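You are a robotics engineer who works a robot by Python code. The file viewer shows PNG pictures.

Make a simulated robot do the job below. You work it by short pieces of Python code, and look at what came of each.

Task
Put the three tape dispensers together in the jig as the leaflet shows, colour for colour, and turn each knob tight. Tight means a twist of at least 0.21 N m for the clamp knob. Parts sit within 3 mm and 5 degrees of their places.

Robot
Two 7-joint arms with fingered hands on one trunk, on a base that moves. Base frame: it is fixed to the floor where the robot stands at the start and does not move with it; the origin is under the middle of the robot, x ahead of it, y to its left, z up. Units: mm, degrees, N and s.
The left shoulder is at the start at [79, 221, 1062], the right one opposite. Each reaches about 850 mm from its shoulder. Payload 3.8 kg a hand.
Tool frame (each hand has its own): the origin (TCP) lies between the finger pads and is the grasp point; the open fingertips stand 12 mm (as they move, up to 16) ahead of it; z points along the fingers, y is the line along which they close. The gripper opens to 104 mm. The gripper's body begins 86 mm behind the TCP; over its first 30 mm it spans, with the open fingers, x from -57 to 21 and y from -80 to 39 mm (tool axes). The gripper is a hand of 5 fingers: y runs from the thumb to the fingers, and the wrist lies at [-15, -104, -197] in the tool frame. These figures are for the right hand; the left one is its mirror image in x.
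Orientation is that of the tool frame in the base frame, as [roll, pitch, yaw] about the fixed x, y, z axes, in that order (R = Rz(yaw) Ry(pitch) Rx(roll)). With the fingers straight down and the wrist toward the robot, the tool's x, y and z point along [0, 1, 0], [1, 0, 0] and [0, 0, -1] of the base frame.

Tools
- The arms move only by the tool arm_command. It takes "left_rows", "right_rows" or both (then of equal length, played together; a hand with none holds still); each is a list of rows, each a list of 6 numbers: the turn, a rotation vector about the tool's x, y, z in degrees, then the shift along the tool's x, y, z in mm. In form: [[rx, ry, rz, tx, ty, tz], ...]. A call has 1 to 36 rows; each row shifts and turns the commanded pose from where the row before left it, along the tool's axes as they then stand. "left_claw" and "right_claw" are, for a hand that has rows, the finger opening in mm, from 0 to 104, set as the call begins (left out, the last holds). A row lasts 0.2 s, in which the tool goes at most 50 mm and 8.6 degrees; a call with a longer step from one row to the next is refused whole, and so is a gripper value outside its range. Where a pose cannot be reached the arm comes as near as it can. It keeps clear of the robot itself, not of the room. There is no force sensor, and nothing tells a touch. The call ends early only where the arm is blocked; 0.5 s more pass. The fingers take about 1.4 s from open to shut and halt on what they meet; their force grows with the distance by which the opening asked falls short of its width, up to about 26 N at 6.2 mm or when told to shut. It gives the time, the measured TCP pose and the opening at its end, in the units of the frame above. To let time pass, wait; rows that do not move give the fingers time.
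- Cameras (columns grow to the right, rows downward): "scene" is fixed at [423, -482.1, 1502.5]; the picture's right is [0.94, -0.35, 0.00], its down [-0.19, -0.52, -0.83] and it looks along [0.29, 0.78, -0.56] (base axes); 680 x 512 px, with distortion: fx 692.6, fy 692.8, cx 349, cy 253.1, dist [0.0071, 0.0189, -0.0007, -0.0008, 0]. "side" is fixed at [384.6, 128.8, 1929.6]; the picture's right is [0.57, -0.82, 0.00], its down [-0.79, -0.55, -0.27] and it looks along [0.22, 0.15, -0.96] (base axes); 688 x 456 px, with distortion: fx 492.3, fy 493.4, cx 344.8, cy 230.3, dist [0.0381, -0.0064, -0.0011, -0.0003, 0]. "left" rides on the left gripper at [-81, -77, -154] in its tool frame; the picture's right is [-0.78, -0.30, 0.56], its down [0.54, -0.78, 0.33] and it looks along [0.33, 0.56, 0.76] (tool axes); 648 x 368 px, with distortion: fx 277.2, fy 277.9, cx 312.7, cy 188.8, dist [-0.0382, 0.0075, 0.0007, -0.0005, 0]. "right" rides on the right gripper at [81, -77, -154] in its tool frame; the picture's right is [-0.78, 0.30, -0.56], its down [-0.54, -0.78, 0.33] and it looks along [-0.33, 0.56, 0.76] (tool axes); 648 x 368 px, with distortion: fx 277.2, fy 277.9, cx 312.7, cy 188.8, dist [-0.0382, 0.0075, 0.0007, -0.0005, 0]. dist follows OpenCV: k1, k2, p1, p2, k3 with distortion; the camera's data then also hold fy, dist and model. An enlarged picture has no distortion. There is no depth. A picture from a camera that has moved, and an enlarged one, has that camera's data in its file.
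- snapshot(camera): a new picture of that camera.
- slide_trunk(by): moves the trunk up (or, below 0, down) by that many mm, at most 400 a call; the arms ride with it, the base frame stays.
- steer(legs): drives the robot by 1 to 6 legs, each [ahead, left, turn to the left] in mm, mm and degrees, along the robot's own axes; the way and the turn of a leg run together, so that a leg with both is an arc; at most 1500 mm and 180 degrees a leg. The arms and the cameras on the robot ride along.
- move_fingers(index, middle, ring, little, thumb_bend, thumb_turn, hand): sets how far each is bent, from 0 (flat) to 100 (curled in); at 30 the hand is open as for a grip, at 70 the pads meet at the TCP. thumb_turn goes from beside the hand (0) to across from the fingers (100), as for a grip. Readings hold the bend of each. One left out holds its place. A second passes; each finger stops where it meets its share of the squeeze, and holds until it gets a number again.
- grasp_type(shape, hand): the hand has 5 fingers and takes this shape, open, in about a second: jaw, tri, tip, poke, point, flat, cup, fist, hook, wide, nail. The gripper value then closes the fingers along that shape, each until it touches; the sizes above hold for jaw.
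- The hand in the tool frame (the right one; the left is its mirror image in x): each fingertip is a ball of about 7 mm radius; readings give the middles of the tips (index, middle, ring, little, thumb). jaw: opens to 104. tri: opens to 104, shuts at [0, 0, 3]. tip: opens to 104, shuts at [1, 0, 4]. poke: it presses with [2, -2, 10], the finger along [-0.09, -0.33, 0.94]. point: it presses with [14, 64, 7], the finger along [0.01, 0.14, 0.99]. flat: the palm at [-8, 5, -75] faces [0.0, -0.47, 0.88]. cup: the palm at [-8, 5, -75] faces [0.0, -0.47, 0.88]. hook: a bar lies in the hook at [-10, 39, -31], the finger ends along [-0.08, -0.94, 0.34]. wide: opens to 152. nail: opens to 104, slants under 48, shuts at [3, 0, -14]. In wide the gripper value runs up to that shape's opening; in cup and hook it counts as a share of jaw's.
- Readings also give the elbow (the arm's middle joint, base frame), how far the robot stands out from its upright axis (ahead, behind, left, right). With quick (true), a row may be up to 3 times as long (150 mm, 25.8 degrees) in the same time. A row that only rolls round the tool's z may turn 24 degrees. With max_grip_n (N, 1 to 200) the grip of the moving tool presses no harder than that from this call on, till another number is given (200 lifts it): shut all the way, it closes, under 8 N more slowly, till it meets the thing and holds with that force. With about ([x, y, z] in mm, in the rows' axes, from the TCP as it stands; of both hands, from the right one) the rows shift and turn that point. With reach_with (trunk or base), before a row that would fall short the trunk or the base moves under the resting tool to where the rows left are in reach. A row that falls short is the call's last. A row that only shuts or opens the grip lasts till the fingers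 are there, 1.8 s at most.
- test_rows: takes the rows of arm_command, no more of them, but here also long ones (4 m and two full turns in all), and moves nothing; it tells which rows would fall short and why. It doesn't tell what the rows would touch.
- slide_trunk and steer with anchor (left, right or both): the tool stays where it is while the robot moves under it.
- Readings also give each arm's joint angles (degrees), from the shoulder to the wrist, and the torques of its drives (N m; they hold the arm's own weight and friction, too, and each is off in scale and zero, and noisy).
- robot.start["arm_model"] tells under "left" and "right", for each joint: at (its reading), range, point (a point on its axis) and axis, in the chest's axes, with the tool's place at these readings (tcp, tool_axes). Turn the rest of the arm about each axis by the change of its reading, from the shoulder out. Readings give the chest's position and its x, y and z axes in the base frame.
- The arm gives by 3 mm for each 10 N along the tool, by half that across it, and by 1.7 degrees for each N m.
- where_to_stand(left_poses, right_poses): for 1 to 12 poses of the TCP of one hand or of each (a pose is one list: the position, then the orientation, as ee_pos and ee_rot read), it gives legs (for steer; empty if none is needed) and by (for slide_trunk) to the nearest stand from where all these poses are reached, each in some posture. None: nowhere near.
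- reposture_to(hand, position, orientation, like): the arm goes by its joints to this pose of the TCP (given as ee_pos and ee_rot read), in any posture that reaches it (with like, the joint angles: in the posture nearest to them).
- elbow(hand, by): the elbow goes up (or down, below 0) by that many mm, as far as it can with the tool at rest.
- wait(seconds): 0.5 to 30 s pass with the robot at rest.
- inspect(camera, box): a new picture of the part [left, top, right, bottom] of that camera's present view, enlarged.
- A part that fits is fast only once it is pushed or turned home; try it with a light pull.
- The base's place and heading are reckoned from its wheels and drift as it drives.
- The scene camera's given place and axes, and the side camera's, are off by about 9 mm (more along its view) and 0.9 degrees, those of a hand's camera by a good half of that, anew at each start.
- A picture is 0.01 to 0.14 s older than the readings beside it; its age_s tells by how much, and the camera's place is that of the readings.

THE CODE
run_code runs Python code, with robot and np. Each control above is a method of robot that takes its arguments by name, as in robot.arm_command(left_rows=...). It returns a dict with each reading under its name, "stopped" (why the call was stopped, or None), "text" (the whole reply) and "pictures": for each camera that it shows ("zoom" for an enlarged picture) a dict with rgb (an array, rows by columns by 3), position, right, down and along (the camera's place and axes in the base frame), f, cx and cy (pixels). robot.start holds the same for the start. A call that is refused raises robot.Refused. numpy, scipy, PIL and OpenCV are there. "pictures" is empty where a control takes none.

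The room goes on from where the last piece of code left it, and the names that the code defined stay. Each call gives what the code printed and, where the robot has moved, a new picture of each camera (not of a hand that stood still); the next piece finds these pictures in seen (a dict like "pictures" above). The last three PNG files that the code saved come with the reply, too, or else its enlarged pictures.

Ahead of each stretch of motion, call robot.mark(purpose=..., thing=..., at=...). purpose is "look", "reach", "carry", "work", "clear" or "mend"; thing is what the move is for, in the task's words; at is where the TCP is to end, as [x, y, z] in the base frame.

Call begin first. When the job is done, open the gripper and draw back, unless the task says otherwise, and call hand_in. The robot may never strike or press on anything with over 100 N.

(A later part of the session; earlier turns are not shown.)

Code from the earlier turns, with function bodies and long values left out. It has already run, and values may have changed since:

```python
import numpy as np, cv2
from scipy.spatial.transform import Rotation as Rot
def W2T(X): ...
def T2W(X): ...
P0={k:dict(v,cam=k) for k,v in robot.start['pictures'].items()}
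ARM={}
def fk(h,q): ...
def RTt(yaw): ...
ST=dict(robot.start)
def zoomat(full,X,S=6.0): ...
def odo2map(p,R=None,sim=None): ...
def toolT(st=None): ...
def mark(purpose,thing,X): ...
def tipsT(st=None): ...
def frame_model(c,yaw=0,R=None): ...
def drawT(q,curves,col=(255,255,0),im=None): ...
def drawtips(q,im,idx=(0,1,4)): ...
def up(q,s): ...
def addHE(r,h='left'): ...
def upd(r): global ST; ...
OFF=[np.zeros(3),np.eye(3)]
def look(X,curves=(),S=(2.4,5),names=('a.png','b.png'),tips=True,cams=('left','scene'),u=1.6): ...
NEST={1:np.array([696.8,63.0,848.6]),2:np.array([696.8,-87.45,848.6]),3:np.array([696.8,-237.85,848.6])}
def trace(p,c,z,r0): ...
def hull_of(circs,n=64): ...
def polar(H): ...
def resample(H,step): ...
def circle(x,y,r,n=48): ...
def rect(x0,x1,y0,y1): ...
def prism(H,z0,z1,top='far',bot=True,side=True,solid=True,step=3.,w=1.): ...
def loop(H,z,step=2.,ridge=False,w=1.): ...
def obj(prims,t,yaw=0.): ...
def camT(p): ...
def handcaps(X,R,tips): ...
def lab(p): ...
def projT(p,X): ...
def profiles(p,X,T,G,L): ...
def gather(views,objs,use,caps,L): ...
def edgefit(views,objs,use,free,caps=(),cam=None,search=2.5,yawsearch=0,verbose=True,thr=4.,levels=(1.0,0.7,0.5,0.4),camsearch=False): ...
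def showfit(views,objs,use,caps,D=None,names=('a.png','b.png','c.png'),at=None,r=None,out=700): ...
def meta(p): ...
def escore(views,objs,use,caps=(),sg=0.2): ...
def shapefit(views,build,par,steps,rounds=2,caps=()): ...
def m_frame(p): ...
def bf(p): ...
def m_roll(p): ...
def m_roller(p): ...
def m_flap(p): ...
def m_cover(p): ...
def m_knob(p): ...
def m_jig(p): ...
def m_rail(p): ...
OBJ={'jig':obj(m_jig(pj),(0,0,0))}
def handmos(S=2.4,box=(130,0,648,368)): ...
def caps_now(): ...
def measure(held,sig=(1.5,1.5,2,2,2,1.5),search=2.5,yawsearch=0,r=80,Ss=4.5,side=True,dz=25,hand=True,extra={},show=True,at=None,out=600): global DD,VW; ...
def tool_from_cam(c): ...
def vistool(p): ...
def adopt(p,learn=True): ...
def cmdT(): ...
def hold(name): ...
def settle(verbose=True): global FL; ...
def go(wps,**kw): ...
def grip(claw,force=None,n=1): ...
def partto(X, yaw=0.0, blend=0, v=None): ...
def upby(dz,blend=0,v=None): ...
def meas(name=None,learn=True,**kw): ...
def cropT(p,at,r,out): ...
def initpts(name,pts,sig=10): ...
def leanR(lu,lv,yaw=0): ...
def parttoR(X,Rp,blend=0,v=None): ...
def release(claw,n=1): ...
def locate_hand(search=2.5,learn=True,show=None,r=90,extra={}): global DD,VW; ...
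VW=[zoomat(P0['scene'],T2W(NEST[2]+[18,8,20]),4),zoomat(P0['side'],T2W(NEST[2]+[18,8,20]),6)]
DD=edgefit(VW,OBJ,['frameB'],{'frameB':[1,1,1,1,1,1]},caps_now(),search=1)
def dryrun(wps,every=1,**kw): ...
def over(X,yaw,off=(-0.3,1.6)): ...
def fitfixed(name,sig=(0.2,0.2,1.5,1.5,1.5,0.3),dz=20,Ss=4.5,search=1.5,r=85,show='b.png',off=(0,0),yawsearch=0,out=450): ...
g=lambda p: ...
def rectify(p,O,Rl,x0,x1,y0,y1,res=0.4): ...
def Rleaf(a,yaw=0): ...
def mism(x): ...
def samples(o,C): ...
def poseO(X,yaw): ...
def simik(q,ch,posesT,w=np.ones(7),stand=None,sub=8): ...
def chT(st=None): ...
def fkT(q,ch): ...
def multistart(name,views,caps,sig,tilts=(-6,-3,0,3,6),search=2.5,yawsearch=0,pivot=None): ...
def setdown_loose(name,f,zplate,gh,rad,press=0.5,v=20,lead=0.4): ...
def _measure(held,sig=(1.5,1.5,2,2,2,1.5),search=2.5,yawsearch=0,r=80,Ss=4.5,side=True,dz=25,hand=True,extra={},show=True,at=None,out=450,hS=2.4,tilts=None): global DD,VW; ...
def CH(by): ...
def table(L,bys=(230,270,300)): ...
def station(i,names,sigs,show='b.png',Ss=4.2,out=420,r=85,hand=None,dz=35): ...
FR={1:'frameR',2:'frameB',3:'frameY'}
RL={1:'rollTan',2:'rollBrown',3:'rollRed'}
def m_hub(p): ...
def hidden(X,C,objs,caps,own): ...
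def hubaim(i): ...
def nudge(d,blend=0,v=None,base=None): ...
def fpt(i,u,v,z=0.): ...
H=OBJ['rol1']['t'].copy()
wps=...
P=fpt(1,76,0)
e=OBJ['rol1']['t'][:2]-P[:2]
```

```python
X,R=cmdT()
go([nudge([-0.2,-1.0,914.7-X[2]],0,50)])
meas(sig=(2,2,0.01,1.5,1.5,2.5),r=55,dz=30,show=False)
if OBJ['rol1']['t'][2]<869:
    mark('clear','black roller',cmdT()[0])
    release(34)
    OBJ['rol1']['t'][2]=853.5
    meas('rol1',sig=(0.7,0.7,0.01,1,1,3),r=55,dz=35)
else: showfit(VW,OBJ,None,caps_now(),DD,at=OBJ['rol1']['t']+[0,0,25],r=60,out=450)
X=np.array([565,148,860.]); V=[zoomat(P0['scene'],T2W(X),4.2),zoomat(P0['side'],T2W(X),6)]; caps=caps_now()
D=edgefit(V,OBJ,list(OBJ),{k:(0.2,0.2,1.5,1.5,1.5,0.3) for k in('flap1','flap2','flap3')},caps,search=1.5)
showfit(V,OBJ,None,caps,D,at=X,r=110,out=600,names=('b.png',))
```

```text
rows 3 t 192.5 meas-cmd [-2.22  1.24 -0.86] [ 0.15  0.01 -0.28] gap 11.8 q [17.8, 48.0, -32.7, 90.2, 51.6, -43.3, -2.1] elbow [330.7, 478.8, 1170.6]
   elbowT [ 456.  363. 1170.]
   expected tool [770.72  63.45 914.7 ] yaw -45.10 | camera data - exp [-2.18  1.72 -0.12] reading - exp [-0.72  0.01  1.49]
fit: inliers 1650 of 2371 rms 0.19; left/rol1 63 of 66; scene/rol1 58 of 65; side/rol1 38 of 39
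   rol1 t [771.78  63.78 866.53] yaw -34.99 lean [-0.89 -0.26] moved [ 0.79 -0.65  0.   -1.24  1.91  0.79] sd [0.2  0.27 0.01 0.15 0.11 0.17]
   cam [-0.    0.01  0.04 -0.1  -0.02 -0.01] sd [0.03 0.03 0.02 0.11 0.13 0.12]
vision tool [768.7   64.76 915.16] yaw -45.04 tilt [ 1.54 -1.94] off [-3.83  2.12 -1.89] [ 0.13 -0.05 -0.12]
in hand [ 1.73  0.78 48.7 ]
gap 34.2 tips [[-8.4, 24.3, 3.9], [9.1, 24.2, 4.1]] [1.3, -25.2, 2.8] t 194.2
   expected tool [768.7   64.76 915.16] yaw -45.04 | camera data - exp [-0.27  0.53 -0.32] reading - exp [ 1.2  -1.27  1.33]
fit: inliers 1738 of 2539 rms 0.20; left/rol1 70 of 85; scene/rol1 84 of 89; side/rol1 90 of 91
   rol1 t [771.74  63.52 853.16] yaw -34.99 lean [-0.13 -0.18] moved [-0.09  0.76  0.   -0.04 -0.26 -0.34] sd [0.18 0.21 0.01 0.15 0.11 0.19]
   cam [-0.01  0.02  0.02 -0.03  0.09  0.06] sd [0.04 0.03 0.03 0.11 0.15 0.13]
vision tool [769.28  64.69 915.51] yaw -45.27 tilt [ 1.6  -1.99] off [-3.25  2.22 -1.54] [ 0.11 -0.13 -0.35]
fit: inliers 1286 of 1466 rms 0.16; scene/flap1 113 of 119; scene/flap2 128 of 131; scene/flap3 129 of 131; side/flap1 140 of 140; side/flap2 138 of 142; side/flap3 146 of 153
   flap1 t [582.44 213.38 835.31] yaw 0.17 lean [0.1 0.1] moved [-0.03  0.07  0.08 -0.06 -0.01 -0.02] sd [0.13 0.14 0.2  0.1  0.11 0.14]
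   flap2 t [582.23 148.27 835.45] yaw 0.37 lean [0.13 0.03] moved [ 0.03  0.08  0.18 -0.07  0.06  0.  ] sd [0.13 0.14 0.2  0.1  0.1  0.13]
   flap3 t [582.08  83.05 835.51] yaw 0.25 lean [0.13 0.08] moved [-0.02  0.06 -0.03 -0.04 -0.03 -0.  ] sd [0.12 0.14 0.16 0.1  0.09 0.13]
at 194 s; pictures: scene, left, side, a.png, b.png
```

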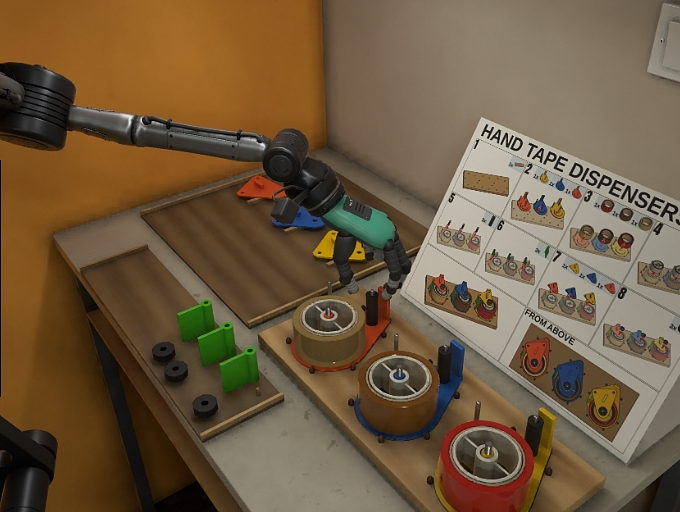

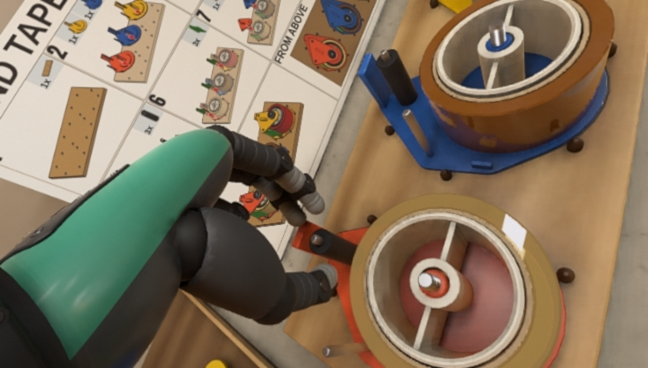

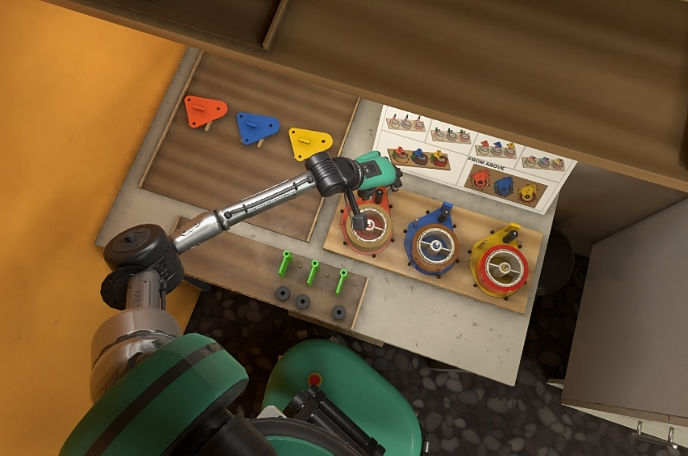

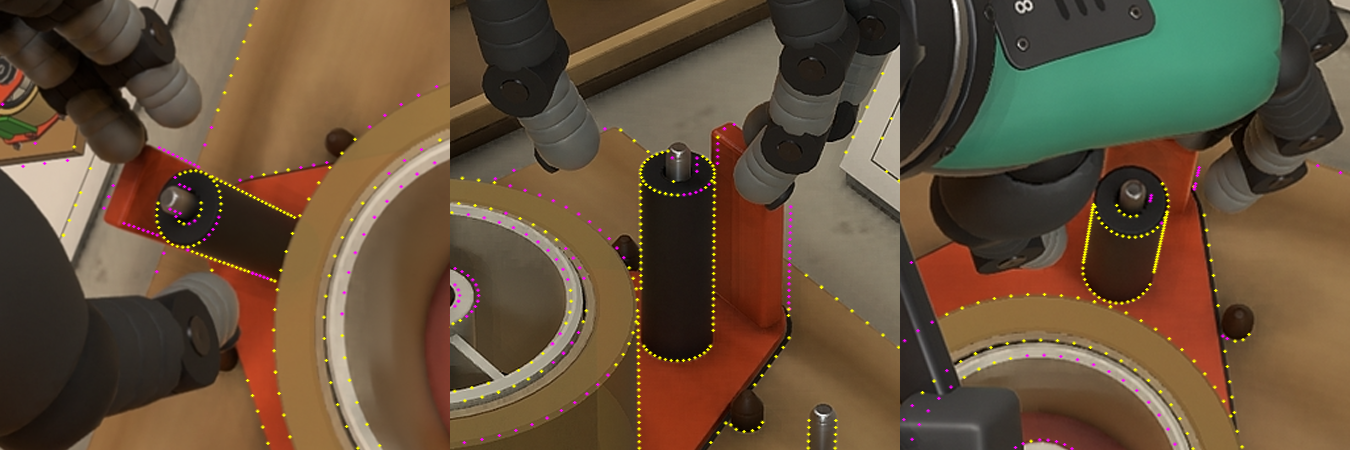

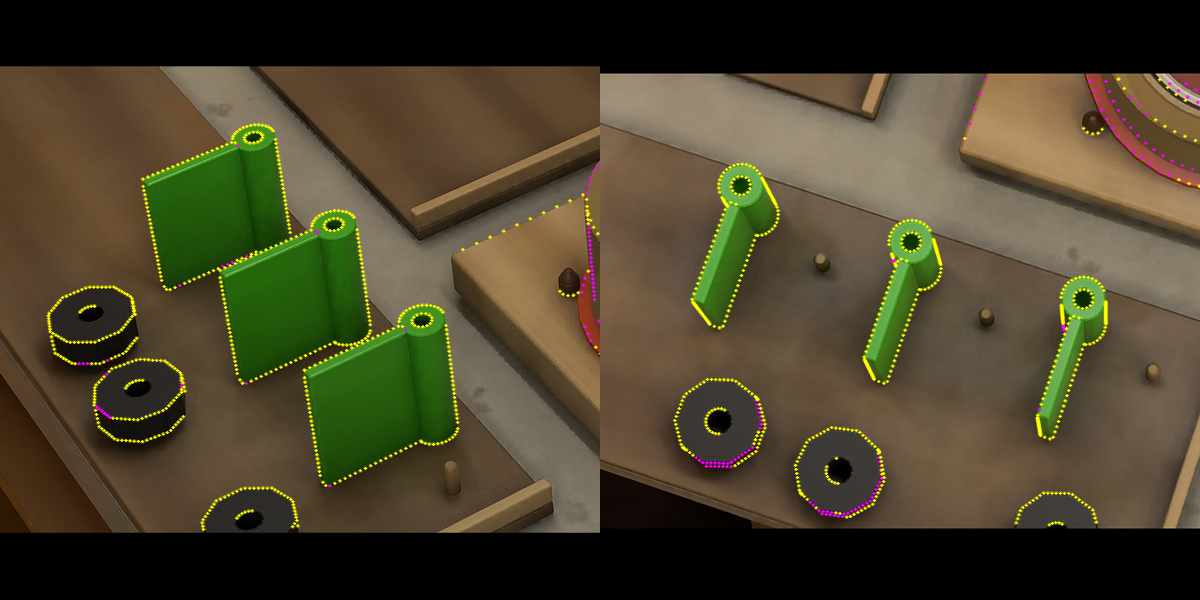

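```python
HB={1:'hub1',2:'hub2',3:'hub3'}; RO={1:'rol1',2:'rol2',3:'rol3'}; FP={1:'flap1',2:'flap2',3:'flap3'}
def restation(i,show='b.png',more=(),moresig=(),hand=None):
    station(i,[FR[i],RL[i],HB[i],RO[i]]+list(more),[(0.1,0.1,1,1.5,1.5,0.2),(0.2,0.2,0.01,1.5,1.5,0.3),(0.2,0.2,0.5,1.5,1.5,0.3),(0.3,0.3,0.01,1.5,1.5,0.3)]+list(moresig),show=show)
for k in ('frameR','rollTan','hub1'): OBJ[k]['t'][:2]+=[-0.9,0.7]
restation(1,'a.png'); restation(1,'a.png'); restation(2,'b.png'); restation(3,'c.png')
print(NEST)
```

```text
fit: inliers 1265 of 1520 rms 0.16; scene/frameR 107 of 112; scene/rollTan 119 of 160; scene/hub1 147 of 149; scene/rol1 88 of 95; side/frameR 104 of 156; side/rollTan 111 of 159; side/hub1 132 of 166; side/rol1 85 of 86
   frameR t [695.6   63.02 850.47] yaw 0.03 lean [0.05 0.05] moved [-0.01  0.    0.39 -0.27 -0.19  0.03] sd [0.09 0.09 0.11 0.11 0.11 0.15]
   rollTan t [695.49  62.27 853.71] yaw 0.00 lean [-0.12  0.27] moved [-0.07 -0.05  0.   -0.07 -0.62  0.03] sd [0.14 0.14 0.01 0.13 0.11 0.14]
   hub1 t [696.    62.34 856.07] yaw -90.06 lean [-0.02 -0.03] moved [ 0.03  0.02  0.01 -0.06 -0.15 -0.14] sd [0.14 0.15 0.48 0.14 0.14 0.11]
   rol1 t [771.72  63.51 853.08] yaw -34.99 lean [-0.06 -0.12] moved [-0.06  0.07  0.   -0.02 -0.01 -0.09] sd [0.17 0.18 0.01 0.13 0.1  0.17]
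fit: inliers 1279 of 1524 rms 0.16; scene/frameR 106 of 111; scene/rollTan 124 of 159; scene/hub1 147 of 149; scene/rol1 89 of 95; side/frameR 108 of 156; side/rollTan 113 of 159; side/hub1 132 of 166; side/rol1 86 of 88
   frameR t [695.59  63.   850.49] yaw 0.03 lean [0.05 0.06] moved [-0.01  0.    0.   -0.01 -0.02  0.02] sd [0.09 0.09 0.11 0.11 0.11 0.15]
   rollTan t [695.54  62.23 853.74] yaw 0.00 lean [-0.16  0.34] moved [-0.07 -0.05  0.    0.05 -0.05  0.02] sd [0.14 0.14 0.01 0.13 0.11 0.14]
   hub1 t [695.99  62.37 856.04] yaw -90.05 lean [-0.   -0.05] moved [ 0.02  0.02  0.01 -0.01  0.03 -0.03] sd [0.14 0.15 0.48 0.14 0.14 0.11]
   rol1 t [771.71  63.5  853.03] yaw -34.99 lean [-0.02 -0.09] moved [-0.03  0.04  0.   -0.01 -0.01 -0.04] sd [0.17 0.18 0.01 0.13 0.1  0.16]
fit: inliers 1582 of 1804 rms 0.17; scene/frameB 107 of 116; scene/rollBrown 133 of 164; scene/hub2 128 of 134; scene/rol2 83 of 84; side/frameB 167 of 183; side/rollBrown 120 of 171; side/hub2 156 of 165; side/rol2 97 of 102
   frameB t [697.65 -86.86 850.43] yaw -0.24 lean [-0.01  0.06] moved [-0.   -0.02  0.11  0.23 -0.08  0.01] sd [0.09 0.09 0.1  0.09 0.1  0.15]
   rollBrown t [696.53 -86.81 853.58] yaw 0.00 lean [-0.12  0.52] moved [-0.1   0.01  0.    0.15 -0.05 -0.08] sd [0.15 0.13 0.01 0.12 0.13 0.15]
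   hub2 t [697.24 -87.11 856.15] yaw -90.45 lean [ 0.03 -0.04] moved [ 0.01  0.01 -0.    0.1  -0.05 -0.01] sd [0.15 0.16 0.48 0.15 0.13 0.11]
   rol2 t [773.67 -87.31 853.25] yaw -35.01 lean [0.13 0.05] moved [-0.09  0.    0.    0.04  0.    0.01] sd [0.17 0.2  0.01 0.14 0.09 0.16]
fit: inliers 1186 of 1359 rms 0.17; scene/frameY 96 of 96; scene/rollRed 111 of 135; scene/hub3 149 of 149; scene/rol3 73 of 76; side/frameY 151 of 170; side/rollRed 92 of 152; side/hub3 164 of 164; side/rol3 98 of 102
   frameY t [ 696.78 -237.04  850.45] yaw -0.02 lean [-0.01  0.05] moved [-0.02 -0.02  0.16  0.1  -0.07  0.01] sd [0.09 0.09 0.09 0.09 0.11 0.18]
   rollRed t [ 696.37 -236.6   853.91] yaw 0.00 lean [-0.13  0.01] moved [-0.01 -0.13  0.   -0.03 -0.14  0.03] sd [0.16 0.14 0.01 0.12 0.11 0.16]
   hub3 t [ 696.21 -236.51  856.51] yaw -89.68 lean [ 0.05 -0.03] moved [-0.02 -0.02 -0.    0.1   0.05 -0.1 ] sd [0.15 0.15 0.48 0.14 0.14 0.11]
   rol3 t [ 773.02 -237.43  853.6 ] yaw -25.01 lean [0.1  0.03] moved [-0.13  0.05  0.    0.09 -0.01  0.  ] sd [0.17 0.2  0.01 0.13 0.1  0.18]
{1: array([696.65,  62.97, 850.35]), 2: array([696.66, -87.44, 850.35]), 3: array([ 696.54, -237.99,  850.35])}
at 194 s; pictures: a.png, b.png, c.png
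```

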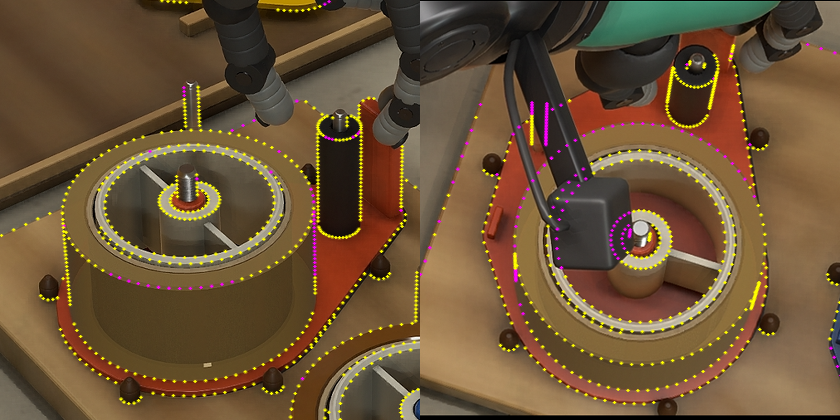

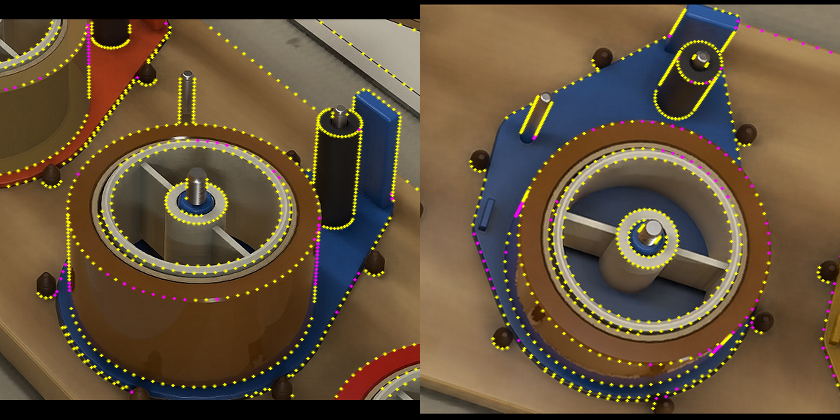

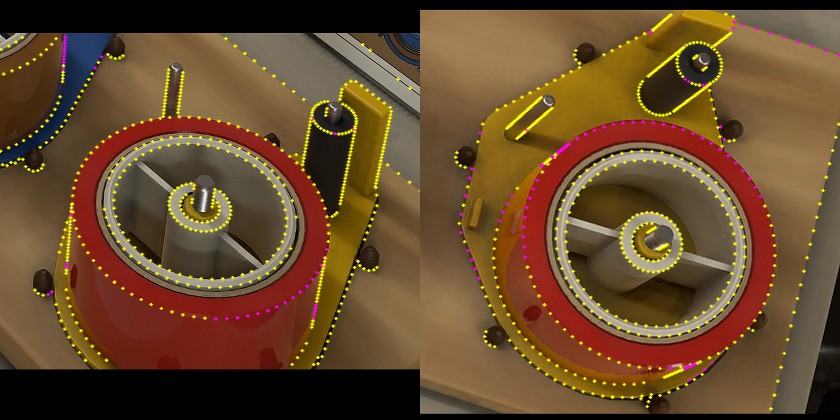

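```python
def flapgrasp(k,z,du=-22.5): 
    o=OBJ[k]; p=o['t']+o['R']@np.array([du,0,0]); p[2]=z; return p
seq=[]
for i in (3,2,1):
    G=flapgrasp(FP[i],885); P=fpt(i,17.5,54.6,913)
    seq+=[(G+[0,0,60],RTt(-90)),(G,RTt(-90)),(G+[0,0,95],RTt(-90)),(P+[0,0,67],RTt(-89)),(P,RTt(-89)),(P+[0,0,35],RTt(-89))]
res=simik(ST['left_joint angles'],chT(),seq)
for (p,R),r in zip(seq,res): print(np.round(p),np.round(r[0]),np.round(r[1]),'err %.1f margin %.0f'%(r[2],r[3]))
dryrun([upby(34)]+seq[:6])
```

```text
[560.  83. 945.] [ -0.  75. -35. 122.  81. -39. -40.] [ 424.  452. 1267.] err 0.1 margin 22
[560.  83. 885.] [ -1.  67. -39. 113.  78. -37. -46.] [ 415.  437. 1226.] err 0.2 margin 23
[560.  83. 980.] [  0.  81. -32. 127.  85. -39. -37.] [ 428.  458. 1294.] err 0.2 margin 17
[ 714. -182.  980.] [ 47.  18. -48.  69.  65. -63. -38.] [ 526.  183. 1176.] err 0.2 margin 18
[ 714. -182.  913.] [ 44.  14. -49.  58.  65. -56. -46.] [ 513.  167. 1163.] err 0.1 margin 37
[ 714. -182.  948.] [ 45.  16. -49.  64.  65. -60. -41.] [ 520.  177. 1169.] err 0.1 margin 37
[560. 148. 945.] [-11.  92. -32. 122. 107. -26. -62.] [ 429.  465. 1347.] err 0.7 margin 22
[560. 148. 885.] [-10.  78. -34. 113.  98. -30. -63.] [ 413.  461. 1279.] err 0.3 margin 24
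[560. 148. 980.] [ -8. 100. -32. 126. 116. -24. -64.] [ 434.  460. 1390.] err 0.2 margin 18
[715. -32. 980.] [ 33.  40. -38.  88.  74. -66. -44.] [ 498.  307. 1171.] err 0.2 margin 19
[715. -32. 913.] [ 30.  36. -40.  80.  73. -60. -51.] [ 488.  293. 1154.] err 0.1 margin 49
[715. -32. 948.] [ 31.  38. -39.  85.  74. -63. -47.] [ 493.  302. 1163.] err 0.1 margin 52
[560. 213. 945.] [  -9.  104.  -42.  118.  147.  -22. -101.] [ 433.  459. 1404.] err 0.3 margin 17
[560. 213. 885.] [-16.  90. -36. 109. 131. -24. -94.] [ 424.  467. 1334.] err 0.2 margin 19
[560. 213. 980.] [  -4.  111.  -45.  123.  154.  -23. -104.] [ 428.  453. 1439.] err 0.2 margin 10
[713. 118. 980.] [-66. 119.  28.  94. 154. -31. -87.] [ 529.  378. 1395.] err 17.1 margin 0
[713. 118. 913.] [ -66.  123.   29.   90.  164.  -26. -101.] [ 541.  359. 1404.] err 140.2 margin 0
[713. 118. 948.] [-66. 123.  26.  91. 164. -28. -98.] [ 540.  362. 1401.] err 54.4 margin 0
every row is in reach
at 194 s; pictures: scene, side
```

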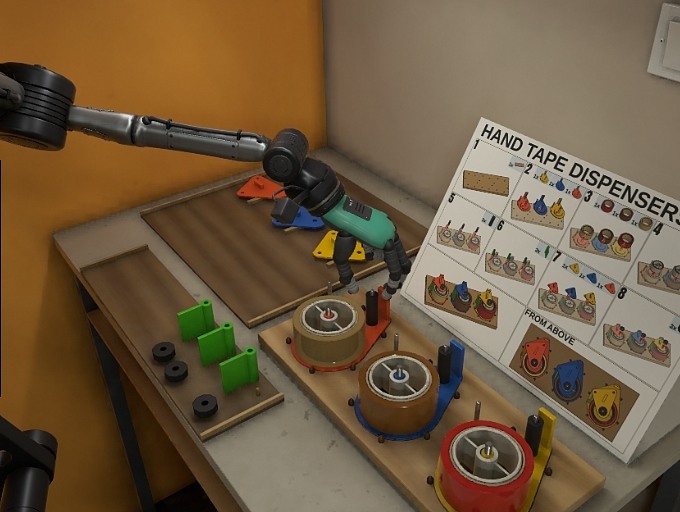

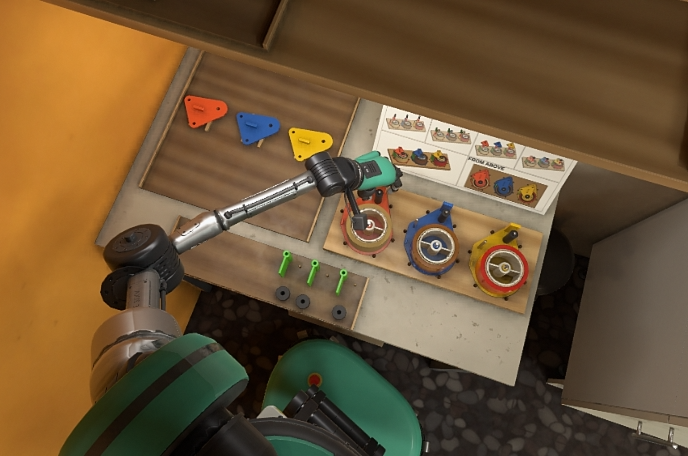

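```python
def manifold(p,R,q0,n=60,step=4):
    c,Rc=chT(); A=ARM['left']; lo=A['rng'][:,0]; hi=A['rng'][:,1]
    pc=Rc.T@(p-c); Rt=Rc.T@R; out=[]
    def solve(q):
        for it in range(30):
            x,Rx,ps,axs=fk('left',q); e=np.concatenate([pc-x,200*Rot.from_matrix(Rt@Rx.T).as_rotvec()])
            J=np.vstack([np.cross(axs,x-ps).T,200*axs.T]); q=q+np.clip(np.degrees(J.T@np.linalg.solve(J@J.T+4*np.eye(6),e)),-10,10)
            if np.linalg.norm(e)<0.05: break
        return q,J,Rc@ps[3]+c,np.linalg.norm(e)
    qs,J,el,e=solve(np.array(q0,float))
    for sg in (-1,1):
        q=qs.copy(); prev=None; L=[]
        for k in range(n):
            q,J,el,e=solve(q); nv=np.linalg.svd(J)[2][-1]
            if prev is None: nv=nv*np.sign(nv[1])*sg
            elif nv@prev<0: nv=-nv
            prev=nv; L.append((q.copy(),el,np.minimum(q-lo,hi-q).min(),e)); q=q+nv*step
            if L[-1][2]<-3: break
        out=L[::-1] if sg<0 else out+L[1:]
    return out
for i in (3,2,1):
    print('flap',i)
    for q,el,m,e in manifold(flapgrasp(FP[i],900),RTt(-90),[0,67,-39,113,78,-37,-46],n=24,step=5)[::4]: print('  ',np.round(q),np.round(el),'margin %.0f'%m)
c,Rc=chT(); print(c,Rc)
```

```text
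flap 3
   [-17.   5.  13. 116.  44. -90. -74.] [ 253.  255. 1072.] margin 25
   [-19.  17.   7. 116.  52. -82. -67.] [ 270.  312. 1086.] margin 28
   [-20.  30.   0. 116.  60. -72. -60.] [ 296.  363. 1111.] margin 28
   [-19.  43.  -7. 116.  66. -62. -54.] [ 330.  402. 1144.] margin 28
   [-16.  55. -16. 116.  72. -51. -49.] [ 366.  428. 1182.] margin 28
   [ -8.  64. -28. 116.  76. -42. -46.] [ 399.  439. 1216.] margin 28
   [  3.  70. -42. 116.  79. -36. -44.] [ 423.  442. 1242.] margin 28
   [ 15.  74. -56. 116.  82. -32. -42.] [ 440.  440. 1259.] margin 28
   [ 28.  75. -71. 116.  83. -28. -41.] [ 452.  437. 1273.] margin 28
   [ 41.  76. -85. 116.  85. -25. -41.] [ 463.  434. 1285.] margin 28
   [  54.   76. -100.  116.   87.  -22.  -40.] [ 473.  430. 1296.] margin 28
   [  68.   75. -114.  116.   89.  -19.  -40.] [ 483.  424. 1307.] margin 28
flap 2
   [-25.  20.  16. 115.  60. -83. -74.] [ 257.  338. 1100.] margin 29
   [-28.  33.  11. 115.  68. -73. -68.] [ 277.  389. 1131.] margin 29
   [-30.  46.   5. 115.  75. -61. -64.] [ 306.  428. 1169.] margin 29
   [-31.  59.  -1. 115.  83. -50. -62.] [ 342.  455. 1213.] margin 29
   [-28.  71. -10. 115.  90. -39. -61.] [ 379.  466. 1255.] margin 29
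   [-20.  79. -23. 115.  96. -32. -62.] [ 406.  465. 1283.] margin 29
   [ -8.  82. -37. 115. 100. -28. -63.] [ 420.  463. 1297.] margin 29
   [  6.  84. -51. 115. 103. -26. -63.] [ 428.  461. 1305.] margin 29
   [ 19.  85. -66. 115. 104. -25. -64.] [ 433.  459. 1311.] margin 29
   [ 33.  85. -80. 115. 106. -24. -65.] [ 437.  458. 1315.] margin 29
   [ 47.  85. -94. 115. 107. -23. -66.] [ 441.  456. 1319.] margin 29
   [  61.   85. -109.  115.  109.  -22.  -67.] [ 445.  454. 1323.] margin 29
flap 1
   [  69.   93. -118.  112.  127.  -26.  -90.] [ 414.  472. 1340.] margin 29
   [  54.   92. -104.  112.  128.  -26.  -90.] [ 416.  471. 1342.] margin 32
   [ 40.  92. -90. 112. 129. -25. -91.] [ 418.  470. 1343.] margin 32
   [ 26.  92. -77. 112. 130. -25. -92.] [ 420.  469. 1345.] margin 32
   [ 12.  92. -63. 112. 131. -25. -93.] [ 422.  468. 1347.] margin 32
   [ -3.  93. -49. 112. 133. -24. -94.] [ 425.  467. 1349.] margin 31
   [-17.  94. -35. 112. 136. -23. -96.] [ 429.  465. 1353.] margin 28
   [ -31.   96.  -23.  112.  142.  -22. -100.] [ 438.  461. 1360.] margin 22
   [ -41.  100.  -16.  112.  153.  -20. -109.] [ 452.  452. 1371.] margin 11
   [ -46.  104.  -13.  112.  167.  -18. -121.] [ 467.  441. 1382.] margin -3
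[ 176.04   14.05 1357.39] [[ 0.93  0.38  0.  ]
 [-0.38  0.93 -0.  ]
 [-0.    0.    1.  ]]
at 194 s; pictures: none, as the robot has not moved
```

```python
X,R=cmdT()
M=manifold(X,R,ST['left_joint angles'],n=24,step=5)
for q,el,m,e in M[0:24:4]:
    res=simik(q,chT(),[(X+[0,0,34],R)]+seq)
    print(np.round(q),np.round(el),'->',[int(r[1][2]) for r in res[2::3]],'min margin',int(min(r[3] for r in res)),'err %.1f'%max(r[2] for r in res), np.round(res[14][0]))
```

```text
[ 16. -11.  29.  91.  14. -75. -54.] [ 374.  125. 1086.] -> [1069, 1136, 1067, 1093, 1068, 1082] min margin 0 err 12.1 [ -14.   -1.   38.  109.   45. -104.  -97.]
[ 11.  -1.  19.  91.  22. -72. -44.] [ 374.  175. 1076.] -> [1070, 1130, 1077, 1091, 1084, 1089] min margin 9 err 0.2 [-22.  11.  30. 109.  57. -94. -88.]
[  8.  10.   9.  91.  30. -67. -34.] [ 381.  227. 1077.] -> [1085, 1131, 1100, 1099, 1114, 1109] min margin 17 err 0.2 [-29.  24.  23. 109.  68. -83. -82.]
[  7.  21.  -1.  91.  37. -61. -25.] [ 395.  276. 1091.] -> [1112, 1137, 1136, 1116, 1157, 1139] min margin 17 err 0.2 [-35.  38.  17. 109.  78. -70. -78.]
[  9.  32. -11.  91.  43. -55. -16.] [ 414.  318. 1114.] -> [1151, 1146, 1186, 1135, 1216, 1175] min margin 13 err 0.3 [-41.  55.  11. 109.  90. -54. -76.]
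[ 13.  42. -23.  91.  49. -48.  -8.] [ 437.  349. 1145.] -> [1196, 1155, 1253, 1433, 1343, 1403] min margin 0 err 192.4 [-49.  91.  -3. 109. 133. -24. -95.]
at 194 s; pictures: none, as the robot has not moved
```

```python
G=flapgrasp('flap3',904)
mark('reach','green flap',flapgrasp('flap3',885))
go([upby(32)],claw=28)
r=upd(robot.elbow(hand='left',by=-78)); print(r['left_joint angles'],W2T(odo2map(r['left_elbow']))); settle()
OFF[0]=np.array([-2.5,1.2,-0.6]); OFF[1]=Rot.from_rotvec(np.radians([0.0,0.15,-0.2])).as_matrix()
wps=[(G+[25,-3,42],-86,28),(G,-90,0,80)]
dryrun(wps+[(G-[0,0,20],-90)])
```

```text
rows 3 t 195.3 meas-cmd [-0.32  1.44 -1.86] [ 0.32 -0.09 -0.28] gap 26.2 q [18.6, 50.3, -31.3, 94.5, 52.2, -47.1, 0.3] elbow [332.0, 487.6, 1176.6]
   elbowT [ 460.  371. 1176.]
   expected tool [769.28  64.69 947.51] yaw -45.27 | camera data - exp [ 0.35  0.01 -1.69] reading - exp [ 2.59 -1.58 -0.33]
[9.1, 26.8, -4.5, 94.4, 39.8, -63.2, -18.5] [ 408.43  297.65 1103.69]
   expected tool [769.28  64.69 947.51] yaw -45.27 | camera data - exp [ 0.73  0.02 -1.36] reading - exp [ 2.91 -1.57 -0.13]
every row is in reach
at 197 s; pictures: scene, left, side
```

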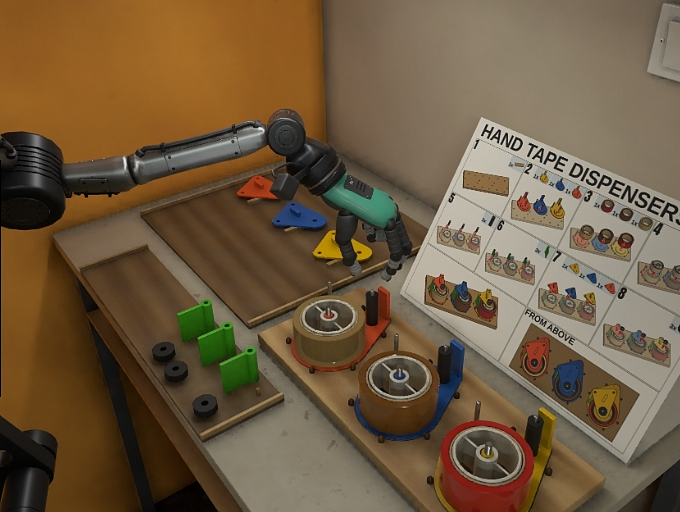

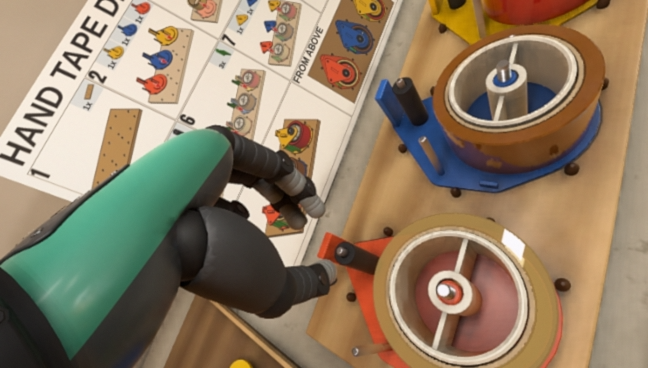

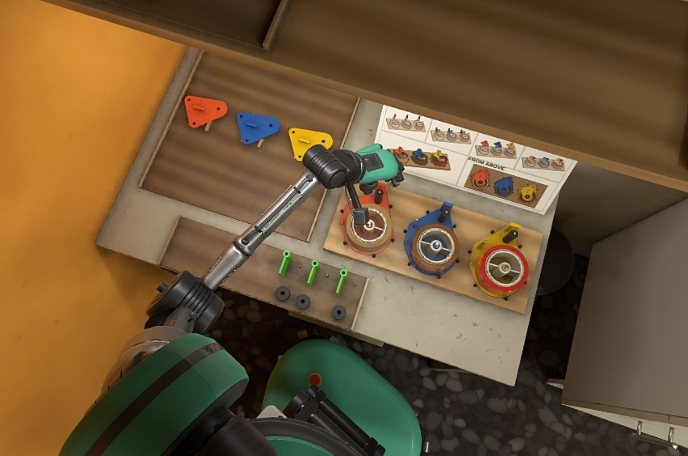

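```python
go(wps)
meas('flap3',sig=(0.2,0.2,0.5,0.5,0.5,0.3),r=60,at=flapgrasp('flap3',875))
X,R=toolT(); print('grasp pt in tool',R.T@(flapgrasp('flap3',885)-X), ST['left_fingertips'])
```

```text
rows 9 t 198.9 meas-cmd [-2.65 -0.55 -0.31] [-0.1   0.12 -0.21] gap 26.0 q [-19.6, 39.1, -4.4, 116.0, 64.4, -65.2, -55.5] elbow [193.3, 468.3, 1136.2]
   elbowT [ 321.  392. 1135.]
   expected tool [559.58  82.95 904.  ] yaw -90.00 | camera data - exp [ 0.65  0.46 -0.68] reading - exp [-0.64 -1.64  0.29]
fit: inliers 1460 of 1740 rms 0.18; left/flap3 94 of 96; scene/flap3 81 of 83; side/flap3 41 of 41
   flap3 t [582.13  83.07 835.45] yaw 0.19 lean [0.11 0.15] moved [-0.07 -0.03 -0.07  0.05  0.02 -0.06] sd [0.13 0.15 0.19 0.1  0.12 0.13]
   cam [-0.02 -0.02  0.   -0.1   0.07 -0.02] sd [0.04 0.06 0.02 0.22 0.12 0.2 ]
vision tool [558.02  83.65 903.88] yaw -89.92 tilt [ 0.02 -0.34] off [-4.19  1.43 -0.72] [-0.33  0.04 -0.12]
grasp pt in tool [ 1.6   0.55 18.89] [[-8.0, 20.7, 3.3], [8.8, 21.0, 2.5], [25.3, -6.4, -55.1], [36.2, -8.8, -61.7], [-0.6, -22.1, 2.7]]
at 199 s; pictures: scene, left, side, a.png
```

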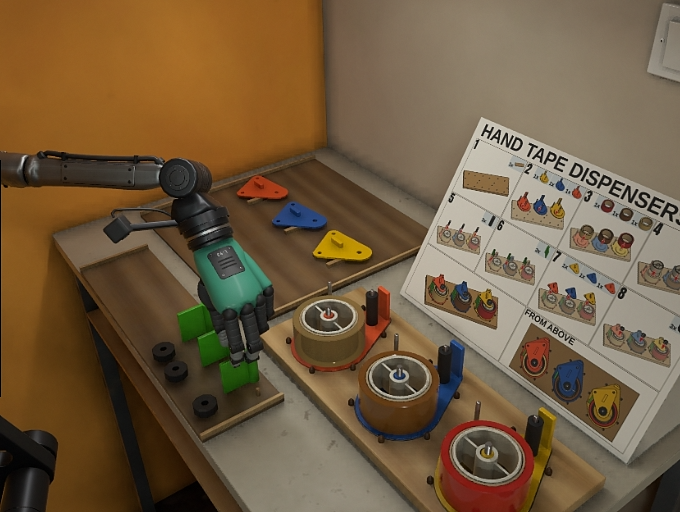

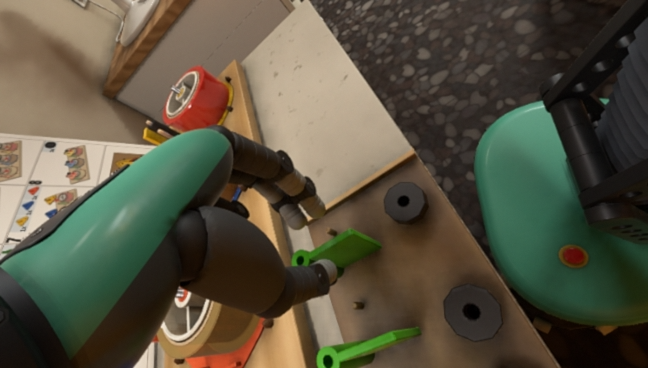

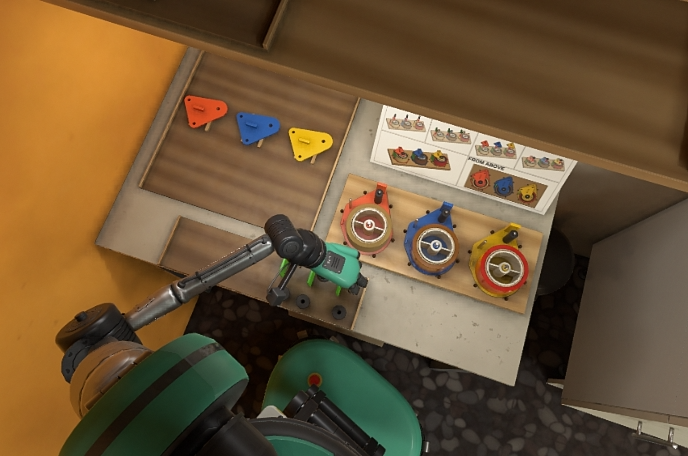

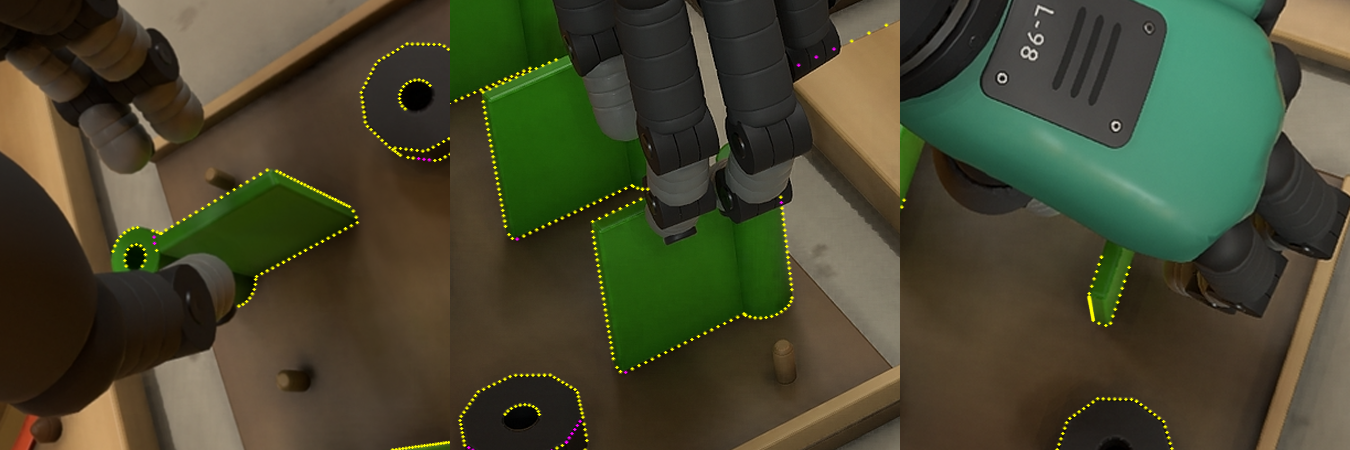

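```python
G=flapgrasp('flap3',884.3,-23.5)
go([(G+[0,-0.3,0],-89.8,0,55)],claw=20)
meas('flap3',sig=(0.2,0.2,0.5,0.5,0.5,0.3),r=60,at=flapgrasp('flap3',875),show=False)
X,R=toolT(); print('grasp pt in tool',R.T@(G-X))
grip(0)
meas('flap3',sig=(2.5,2.5,2.5,1.5,1.5,0.7),r=60,at=flapgrasp('flap3',870),tilts=(-2,0,2)); hold('flap3')
```

```text
rows 2 t 199.8 meas-cmd [-0.1   1.5  -1.03] [-0.08 -0.1  -0.23] gap 17.7 q [-18.7, 38.1, -6.4, 112.7, 63.2, -63.3, -57.5] elbow [191.2, 464.0, 1131.3]
   elbowT [ 318.  388. 1130.]
   expected tool [558.63  82.69 884.3 ] yaw -89.80 | camera data - exp [ 2.24  0.22 -2.35] reading - exp [ 3.94 -1.09 -0.31]
fit: inliers 1375 of 1707 rms 0.18; left/flap3 68 of 69; scene/flap3 67 of 77; side/flap3 37 of 37
   flap3 t [582.15  83.1  835.39] yaw 0.26 lean [0.09 0.21] moved [-0.06 -0.02  0.07  0.02  0.03 -0.06] sd [0.14 0.15 0.23 0.1  0.15 0.14]
   cam [-0.01  0.    0.   -0.01  0.01  0.03] sd [0.03 0.06 0.02 0.2  0.11 0.2 ]
vision tool [559.61  83.38 883.52] yaw -89.92 tilt [0.32 0.1 ] off [-3.45  2.37 -1.5 ] [-0.14 -0.24 -0.24]
grasp pt in tool [-0.97  0.39 -0.79]
gap 0.6 tips [[-8.0, 6.4, 3.9], [8.6, 7.1, 3.9]] [0.1, -7.6, 2.0] t 201.3
   expected tool [559.61  83.38 883.52] yaw -89.92 | camera data - exp [ 1.18  0.68 -2.08] reading - exp [ 1.92 -1.79 -1.14]
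fit: inliers 1362 of 1695 rms 0.18; left/flap3 67 of 71; scene/flap3 76 of 84; side/flap3 30 of 30
   flap3 t [582.02  83.97 836.48] yaw -0.15 lean [ 0.13 -2.57] moved [ 0.04  0.07 -0.05 -0.04 -0.03  0.02] sd [0.22 0.25 0.25 0.13 0.15 0.15]
   cam [-0.   -0.   -0.   -0.02  0.01 -0.01] sd [0.03 0.06 0.02 0.19 0.11 0.2 ]
vision tool [559.72  83.34 882.87] yaw -89.92 tilt [0.29 0.03] off [-3.33  2.37 -2.15] [-0.21 -0.24 -0.23]
in hand [22.07 -0.56 46.51]
at 201 s; pictures: scene, left, side, a.png
```

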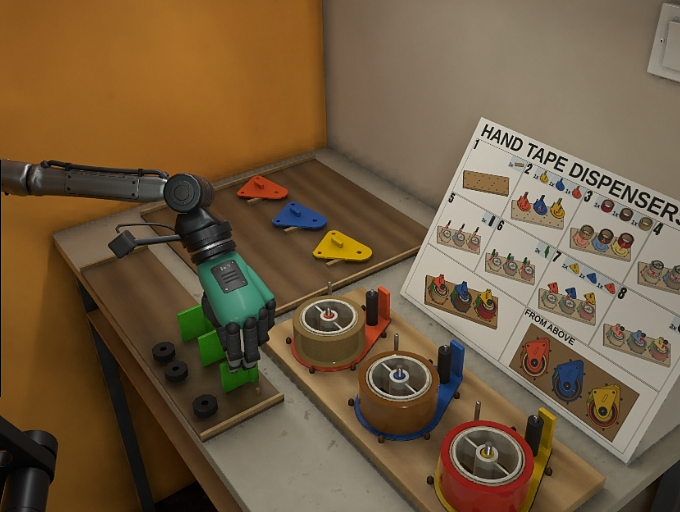

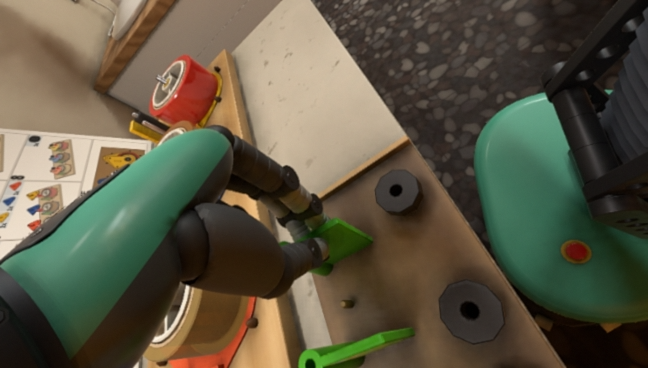

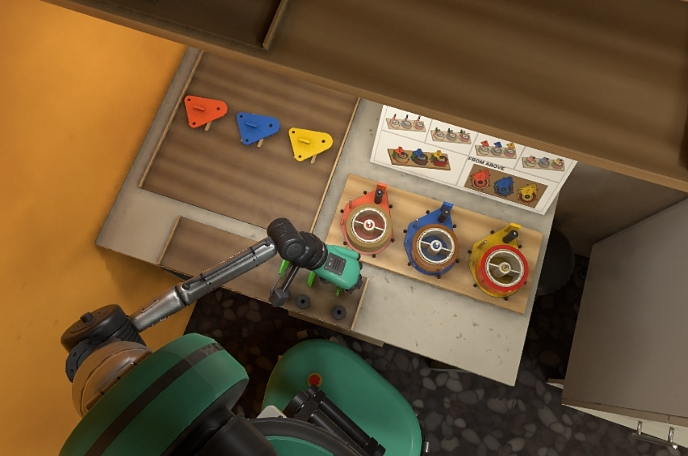

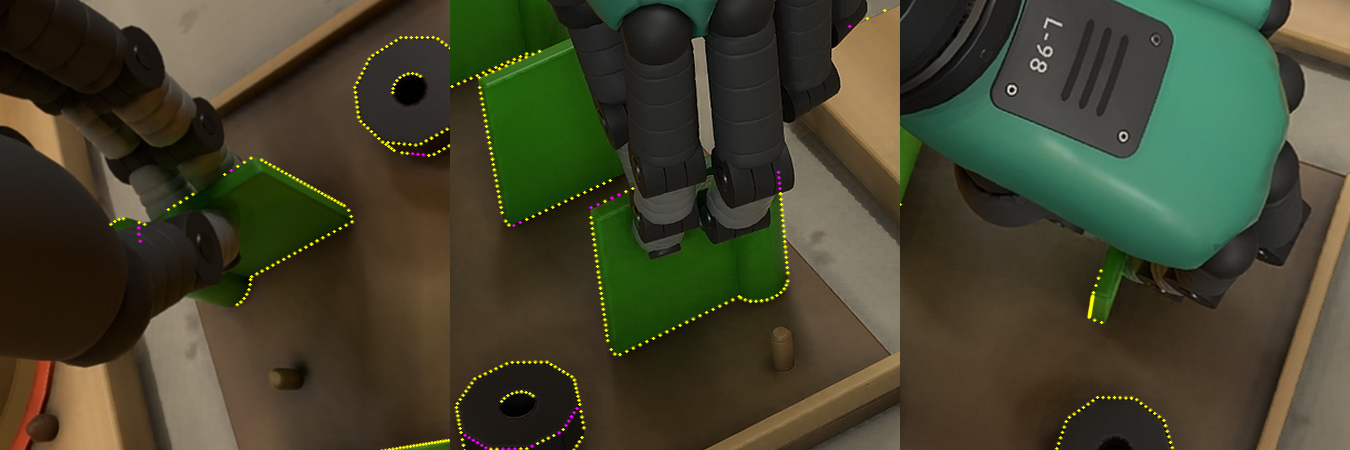

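```python
H=OBJ['flap3']['t'].copy(); P=fpt(3,40,54.6); FY=0.7
mark('carry','green flap',partto([P[0],P[1],866],FY)[0])
OFF[0]=np.array([-2.3,1.4,-1.8]); OFF[1]=Rot.from_rotvec(np.radians([-0.1,0.1,-0.2])).as_matrix()
wps=[upby(55,25),partto([H[0]+25,H[1]-45,934],FY,35),partto([P[0]-9,P[1]+15,936],FY,15),partto([P[0],P[1],919],FY,0,60)]
dryrun(wps+[partto([P[0],P[1],866],FY)])
go(wps)
meas(tilts=(-4,-2,0,2,4),sig=(3,3,3,2,2,1.5),r=60,at=P+[-20,0,930],extra={'frameY':(0.1,0.1,0.5,0.5,0.5,0.2)})
P=fpt(3,40,54.6); print('aim',P,'err',OBJ['flap3']['t'][:2]-P[:2])
```

```text
every row is in reach
rows 12 t 204.1 meas-cmd [-2.2  -1.16 -1.24] [-0.1   0.23 -0.46] gap 0.0 q [38.3, 10.1, -32.1, 67.6, 53.9, -67.8, -46.1] elbow [424.0, 294.1, 1146.7]
   elbowT [ 493.  159. 1146.]
   expected tool [ 714.37 -181.33  965.32] yaw -89.07 | camera data - exp [-0.09  0.53  0.47] reading - exp [-0.63 -2.49  0.56]
fit: inliers 1610 of 1877 rms 0.16; left/frameY 93 of 117; left/flap3 74 of 79; scene/frameY 48 of 48; scene/flap3 68 of 73; side/frameY 26 of 44; side/flap3 50 of 50
   flap3 t [ 734.23 -185.01  918.77] yaw -7.70 lean [ 2.21 -0.13] moved [-1.26 -3.16 -2.71 -0.42 -1.48  1.8 ] sd [0.16 0.31 0.22 0.16 0.13 0.19]
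   frameY t [ 696.87 -236.95  850.48] yaw -0.00 lean [-0.01  0.05] moved [-0.01 -0.    0.01  0.08  0.09  0.03] sd [0.09 0.09 0.14 0.14 0.13 0.19]
   cam [-0.02  0.01 -0.    0.03  0.   -0.1 ] sd [0.06 0.06 0.04 0.25 0.24 0.22]
vision tool [ 713.57 -181.79  966.71] yaw -89.27 tilt [ 0.18 -2.59] off [-2.94  0.73 -0.41] [-0.23  0.35 -0.41]
in hand [20.49  1.32 48.1 ]
aim [ 736.87 -182.36    0.  ] err [-2.64 -2.66]
at 204 s; pictures: scene, left, side, a.png
```

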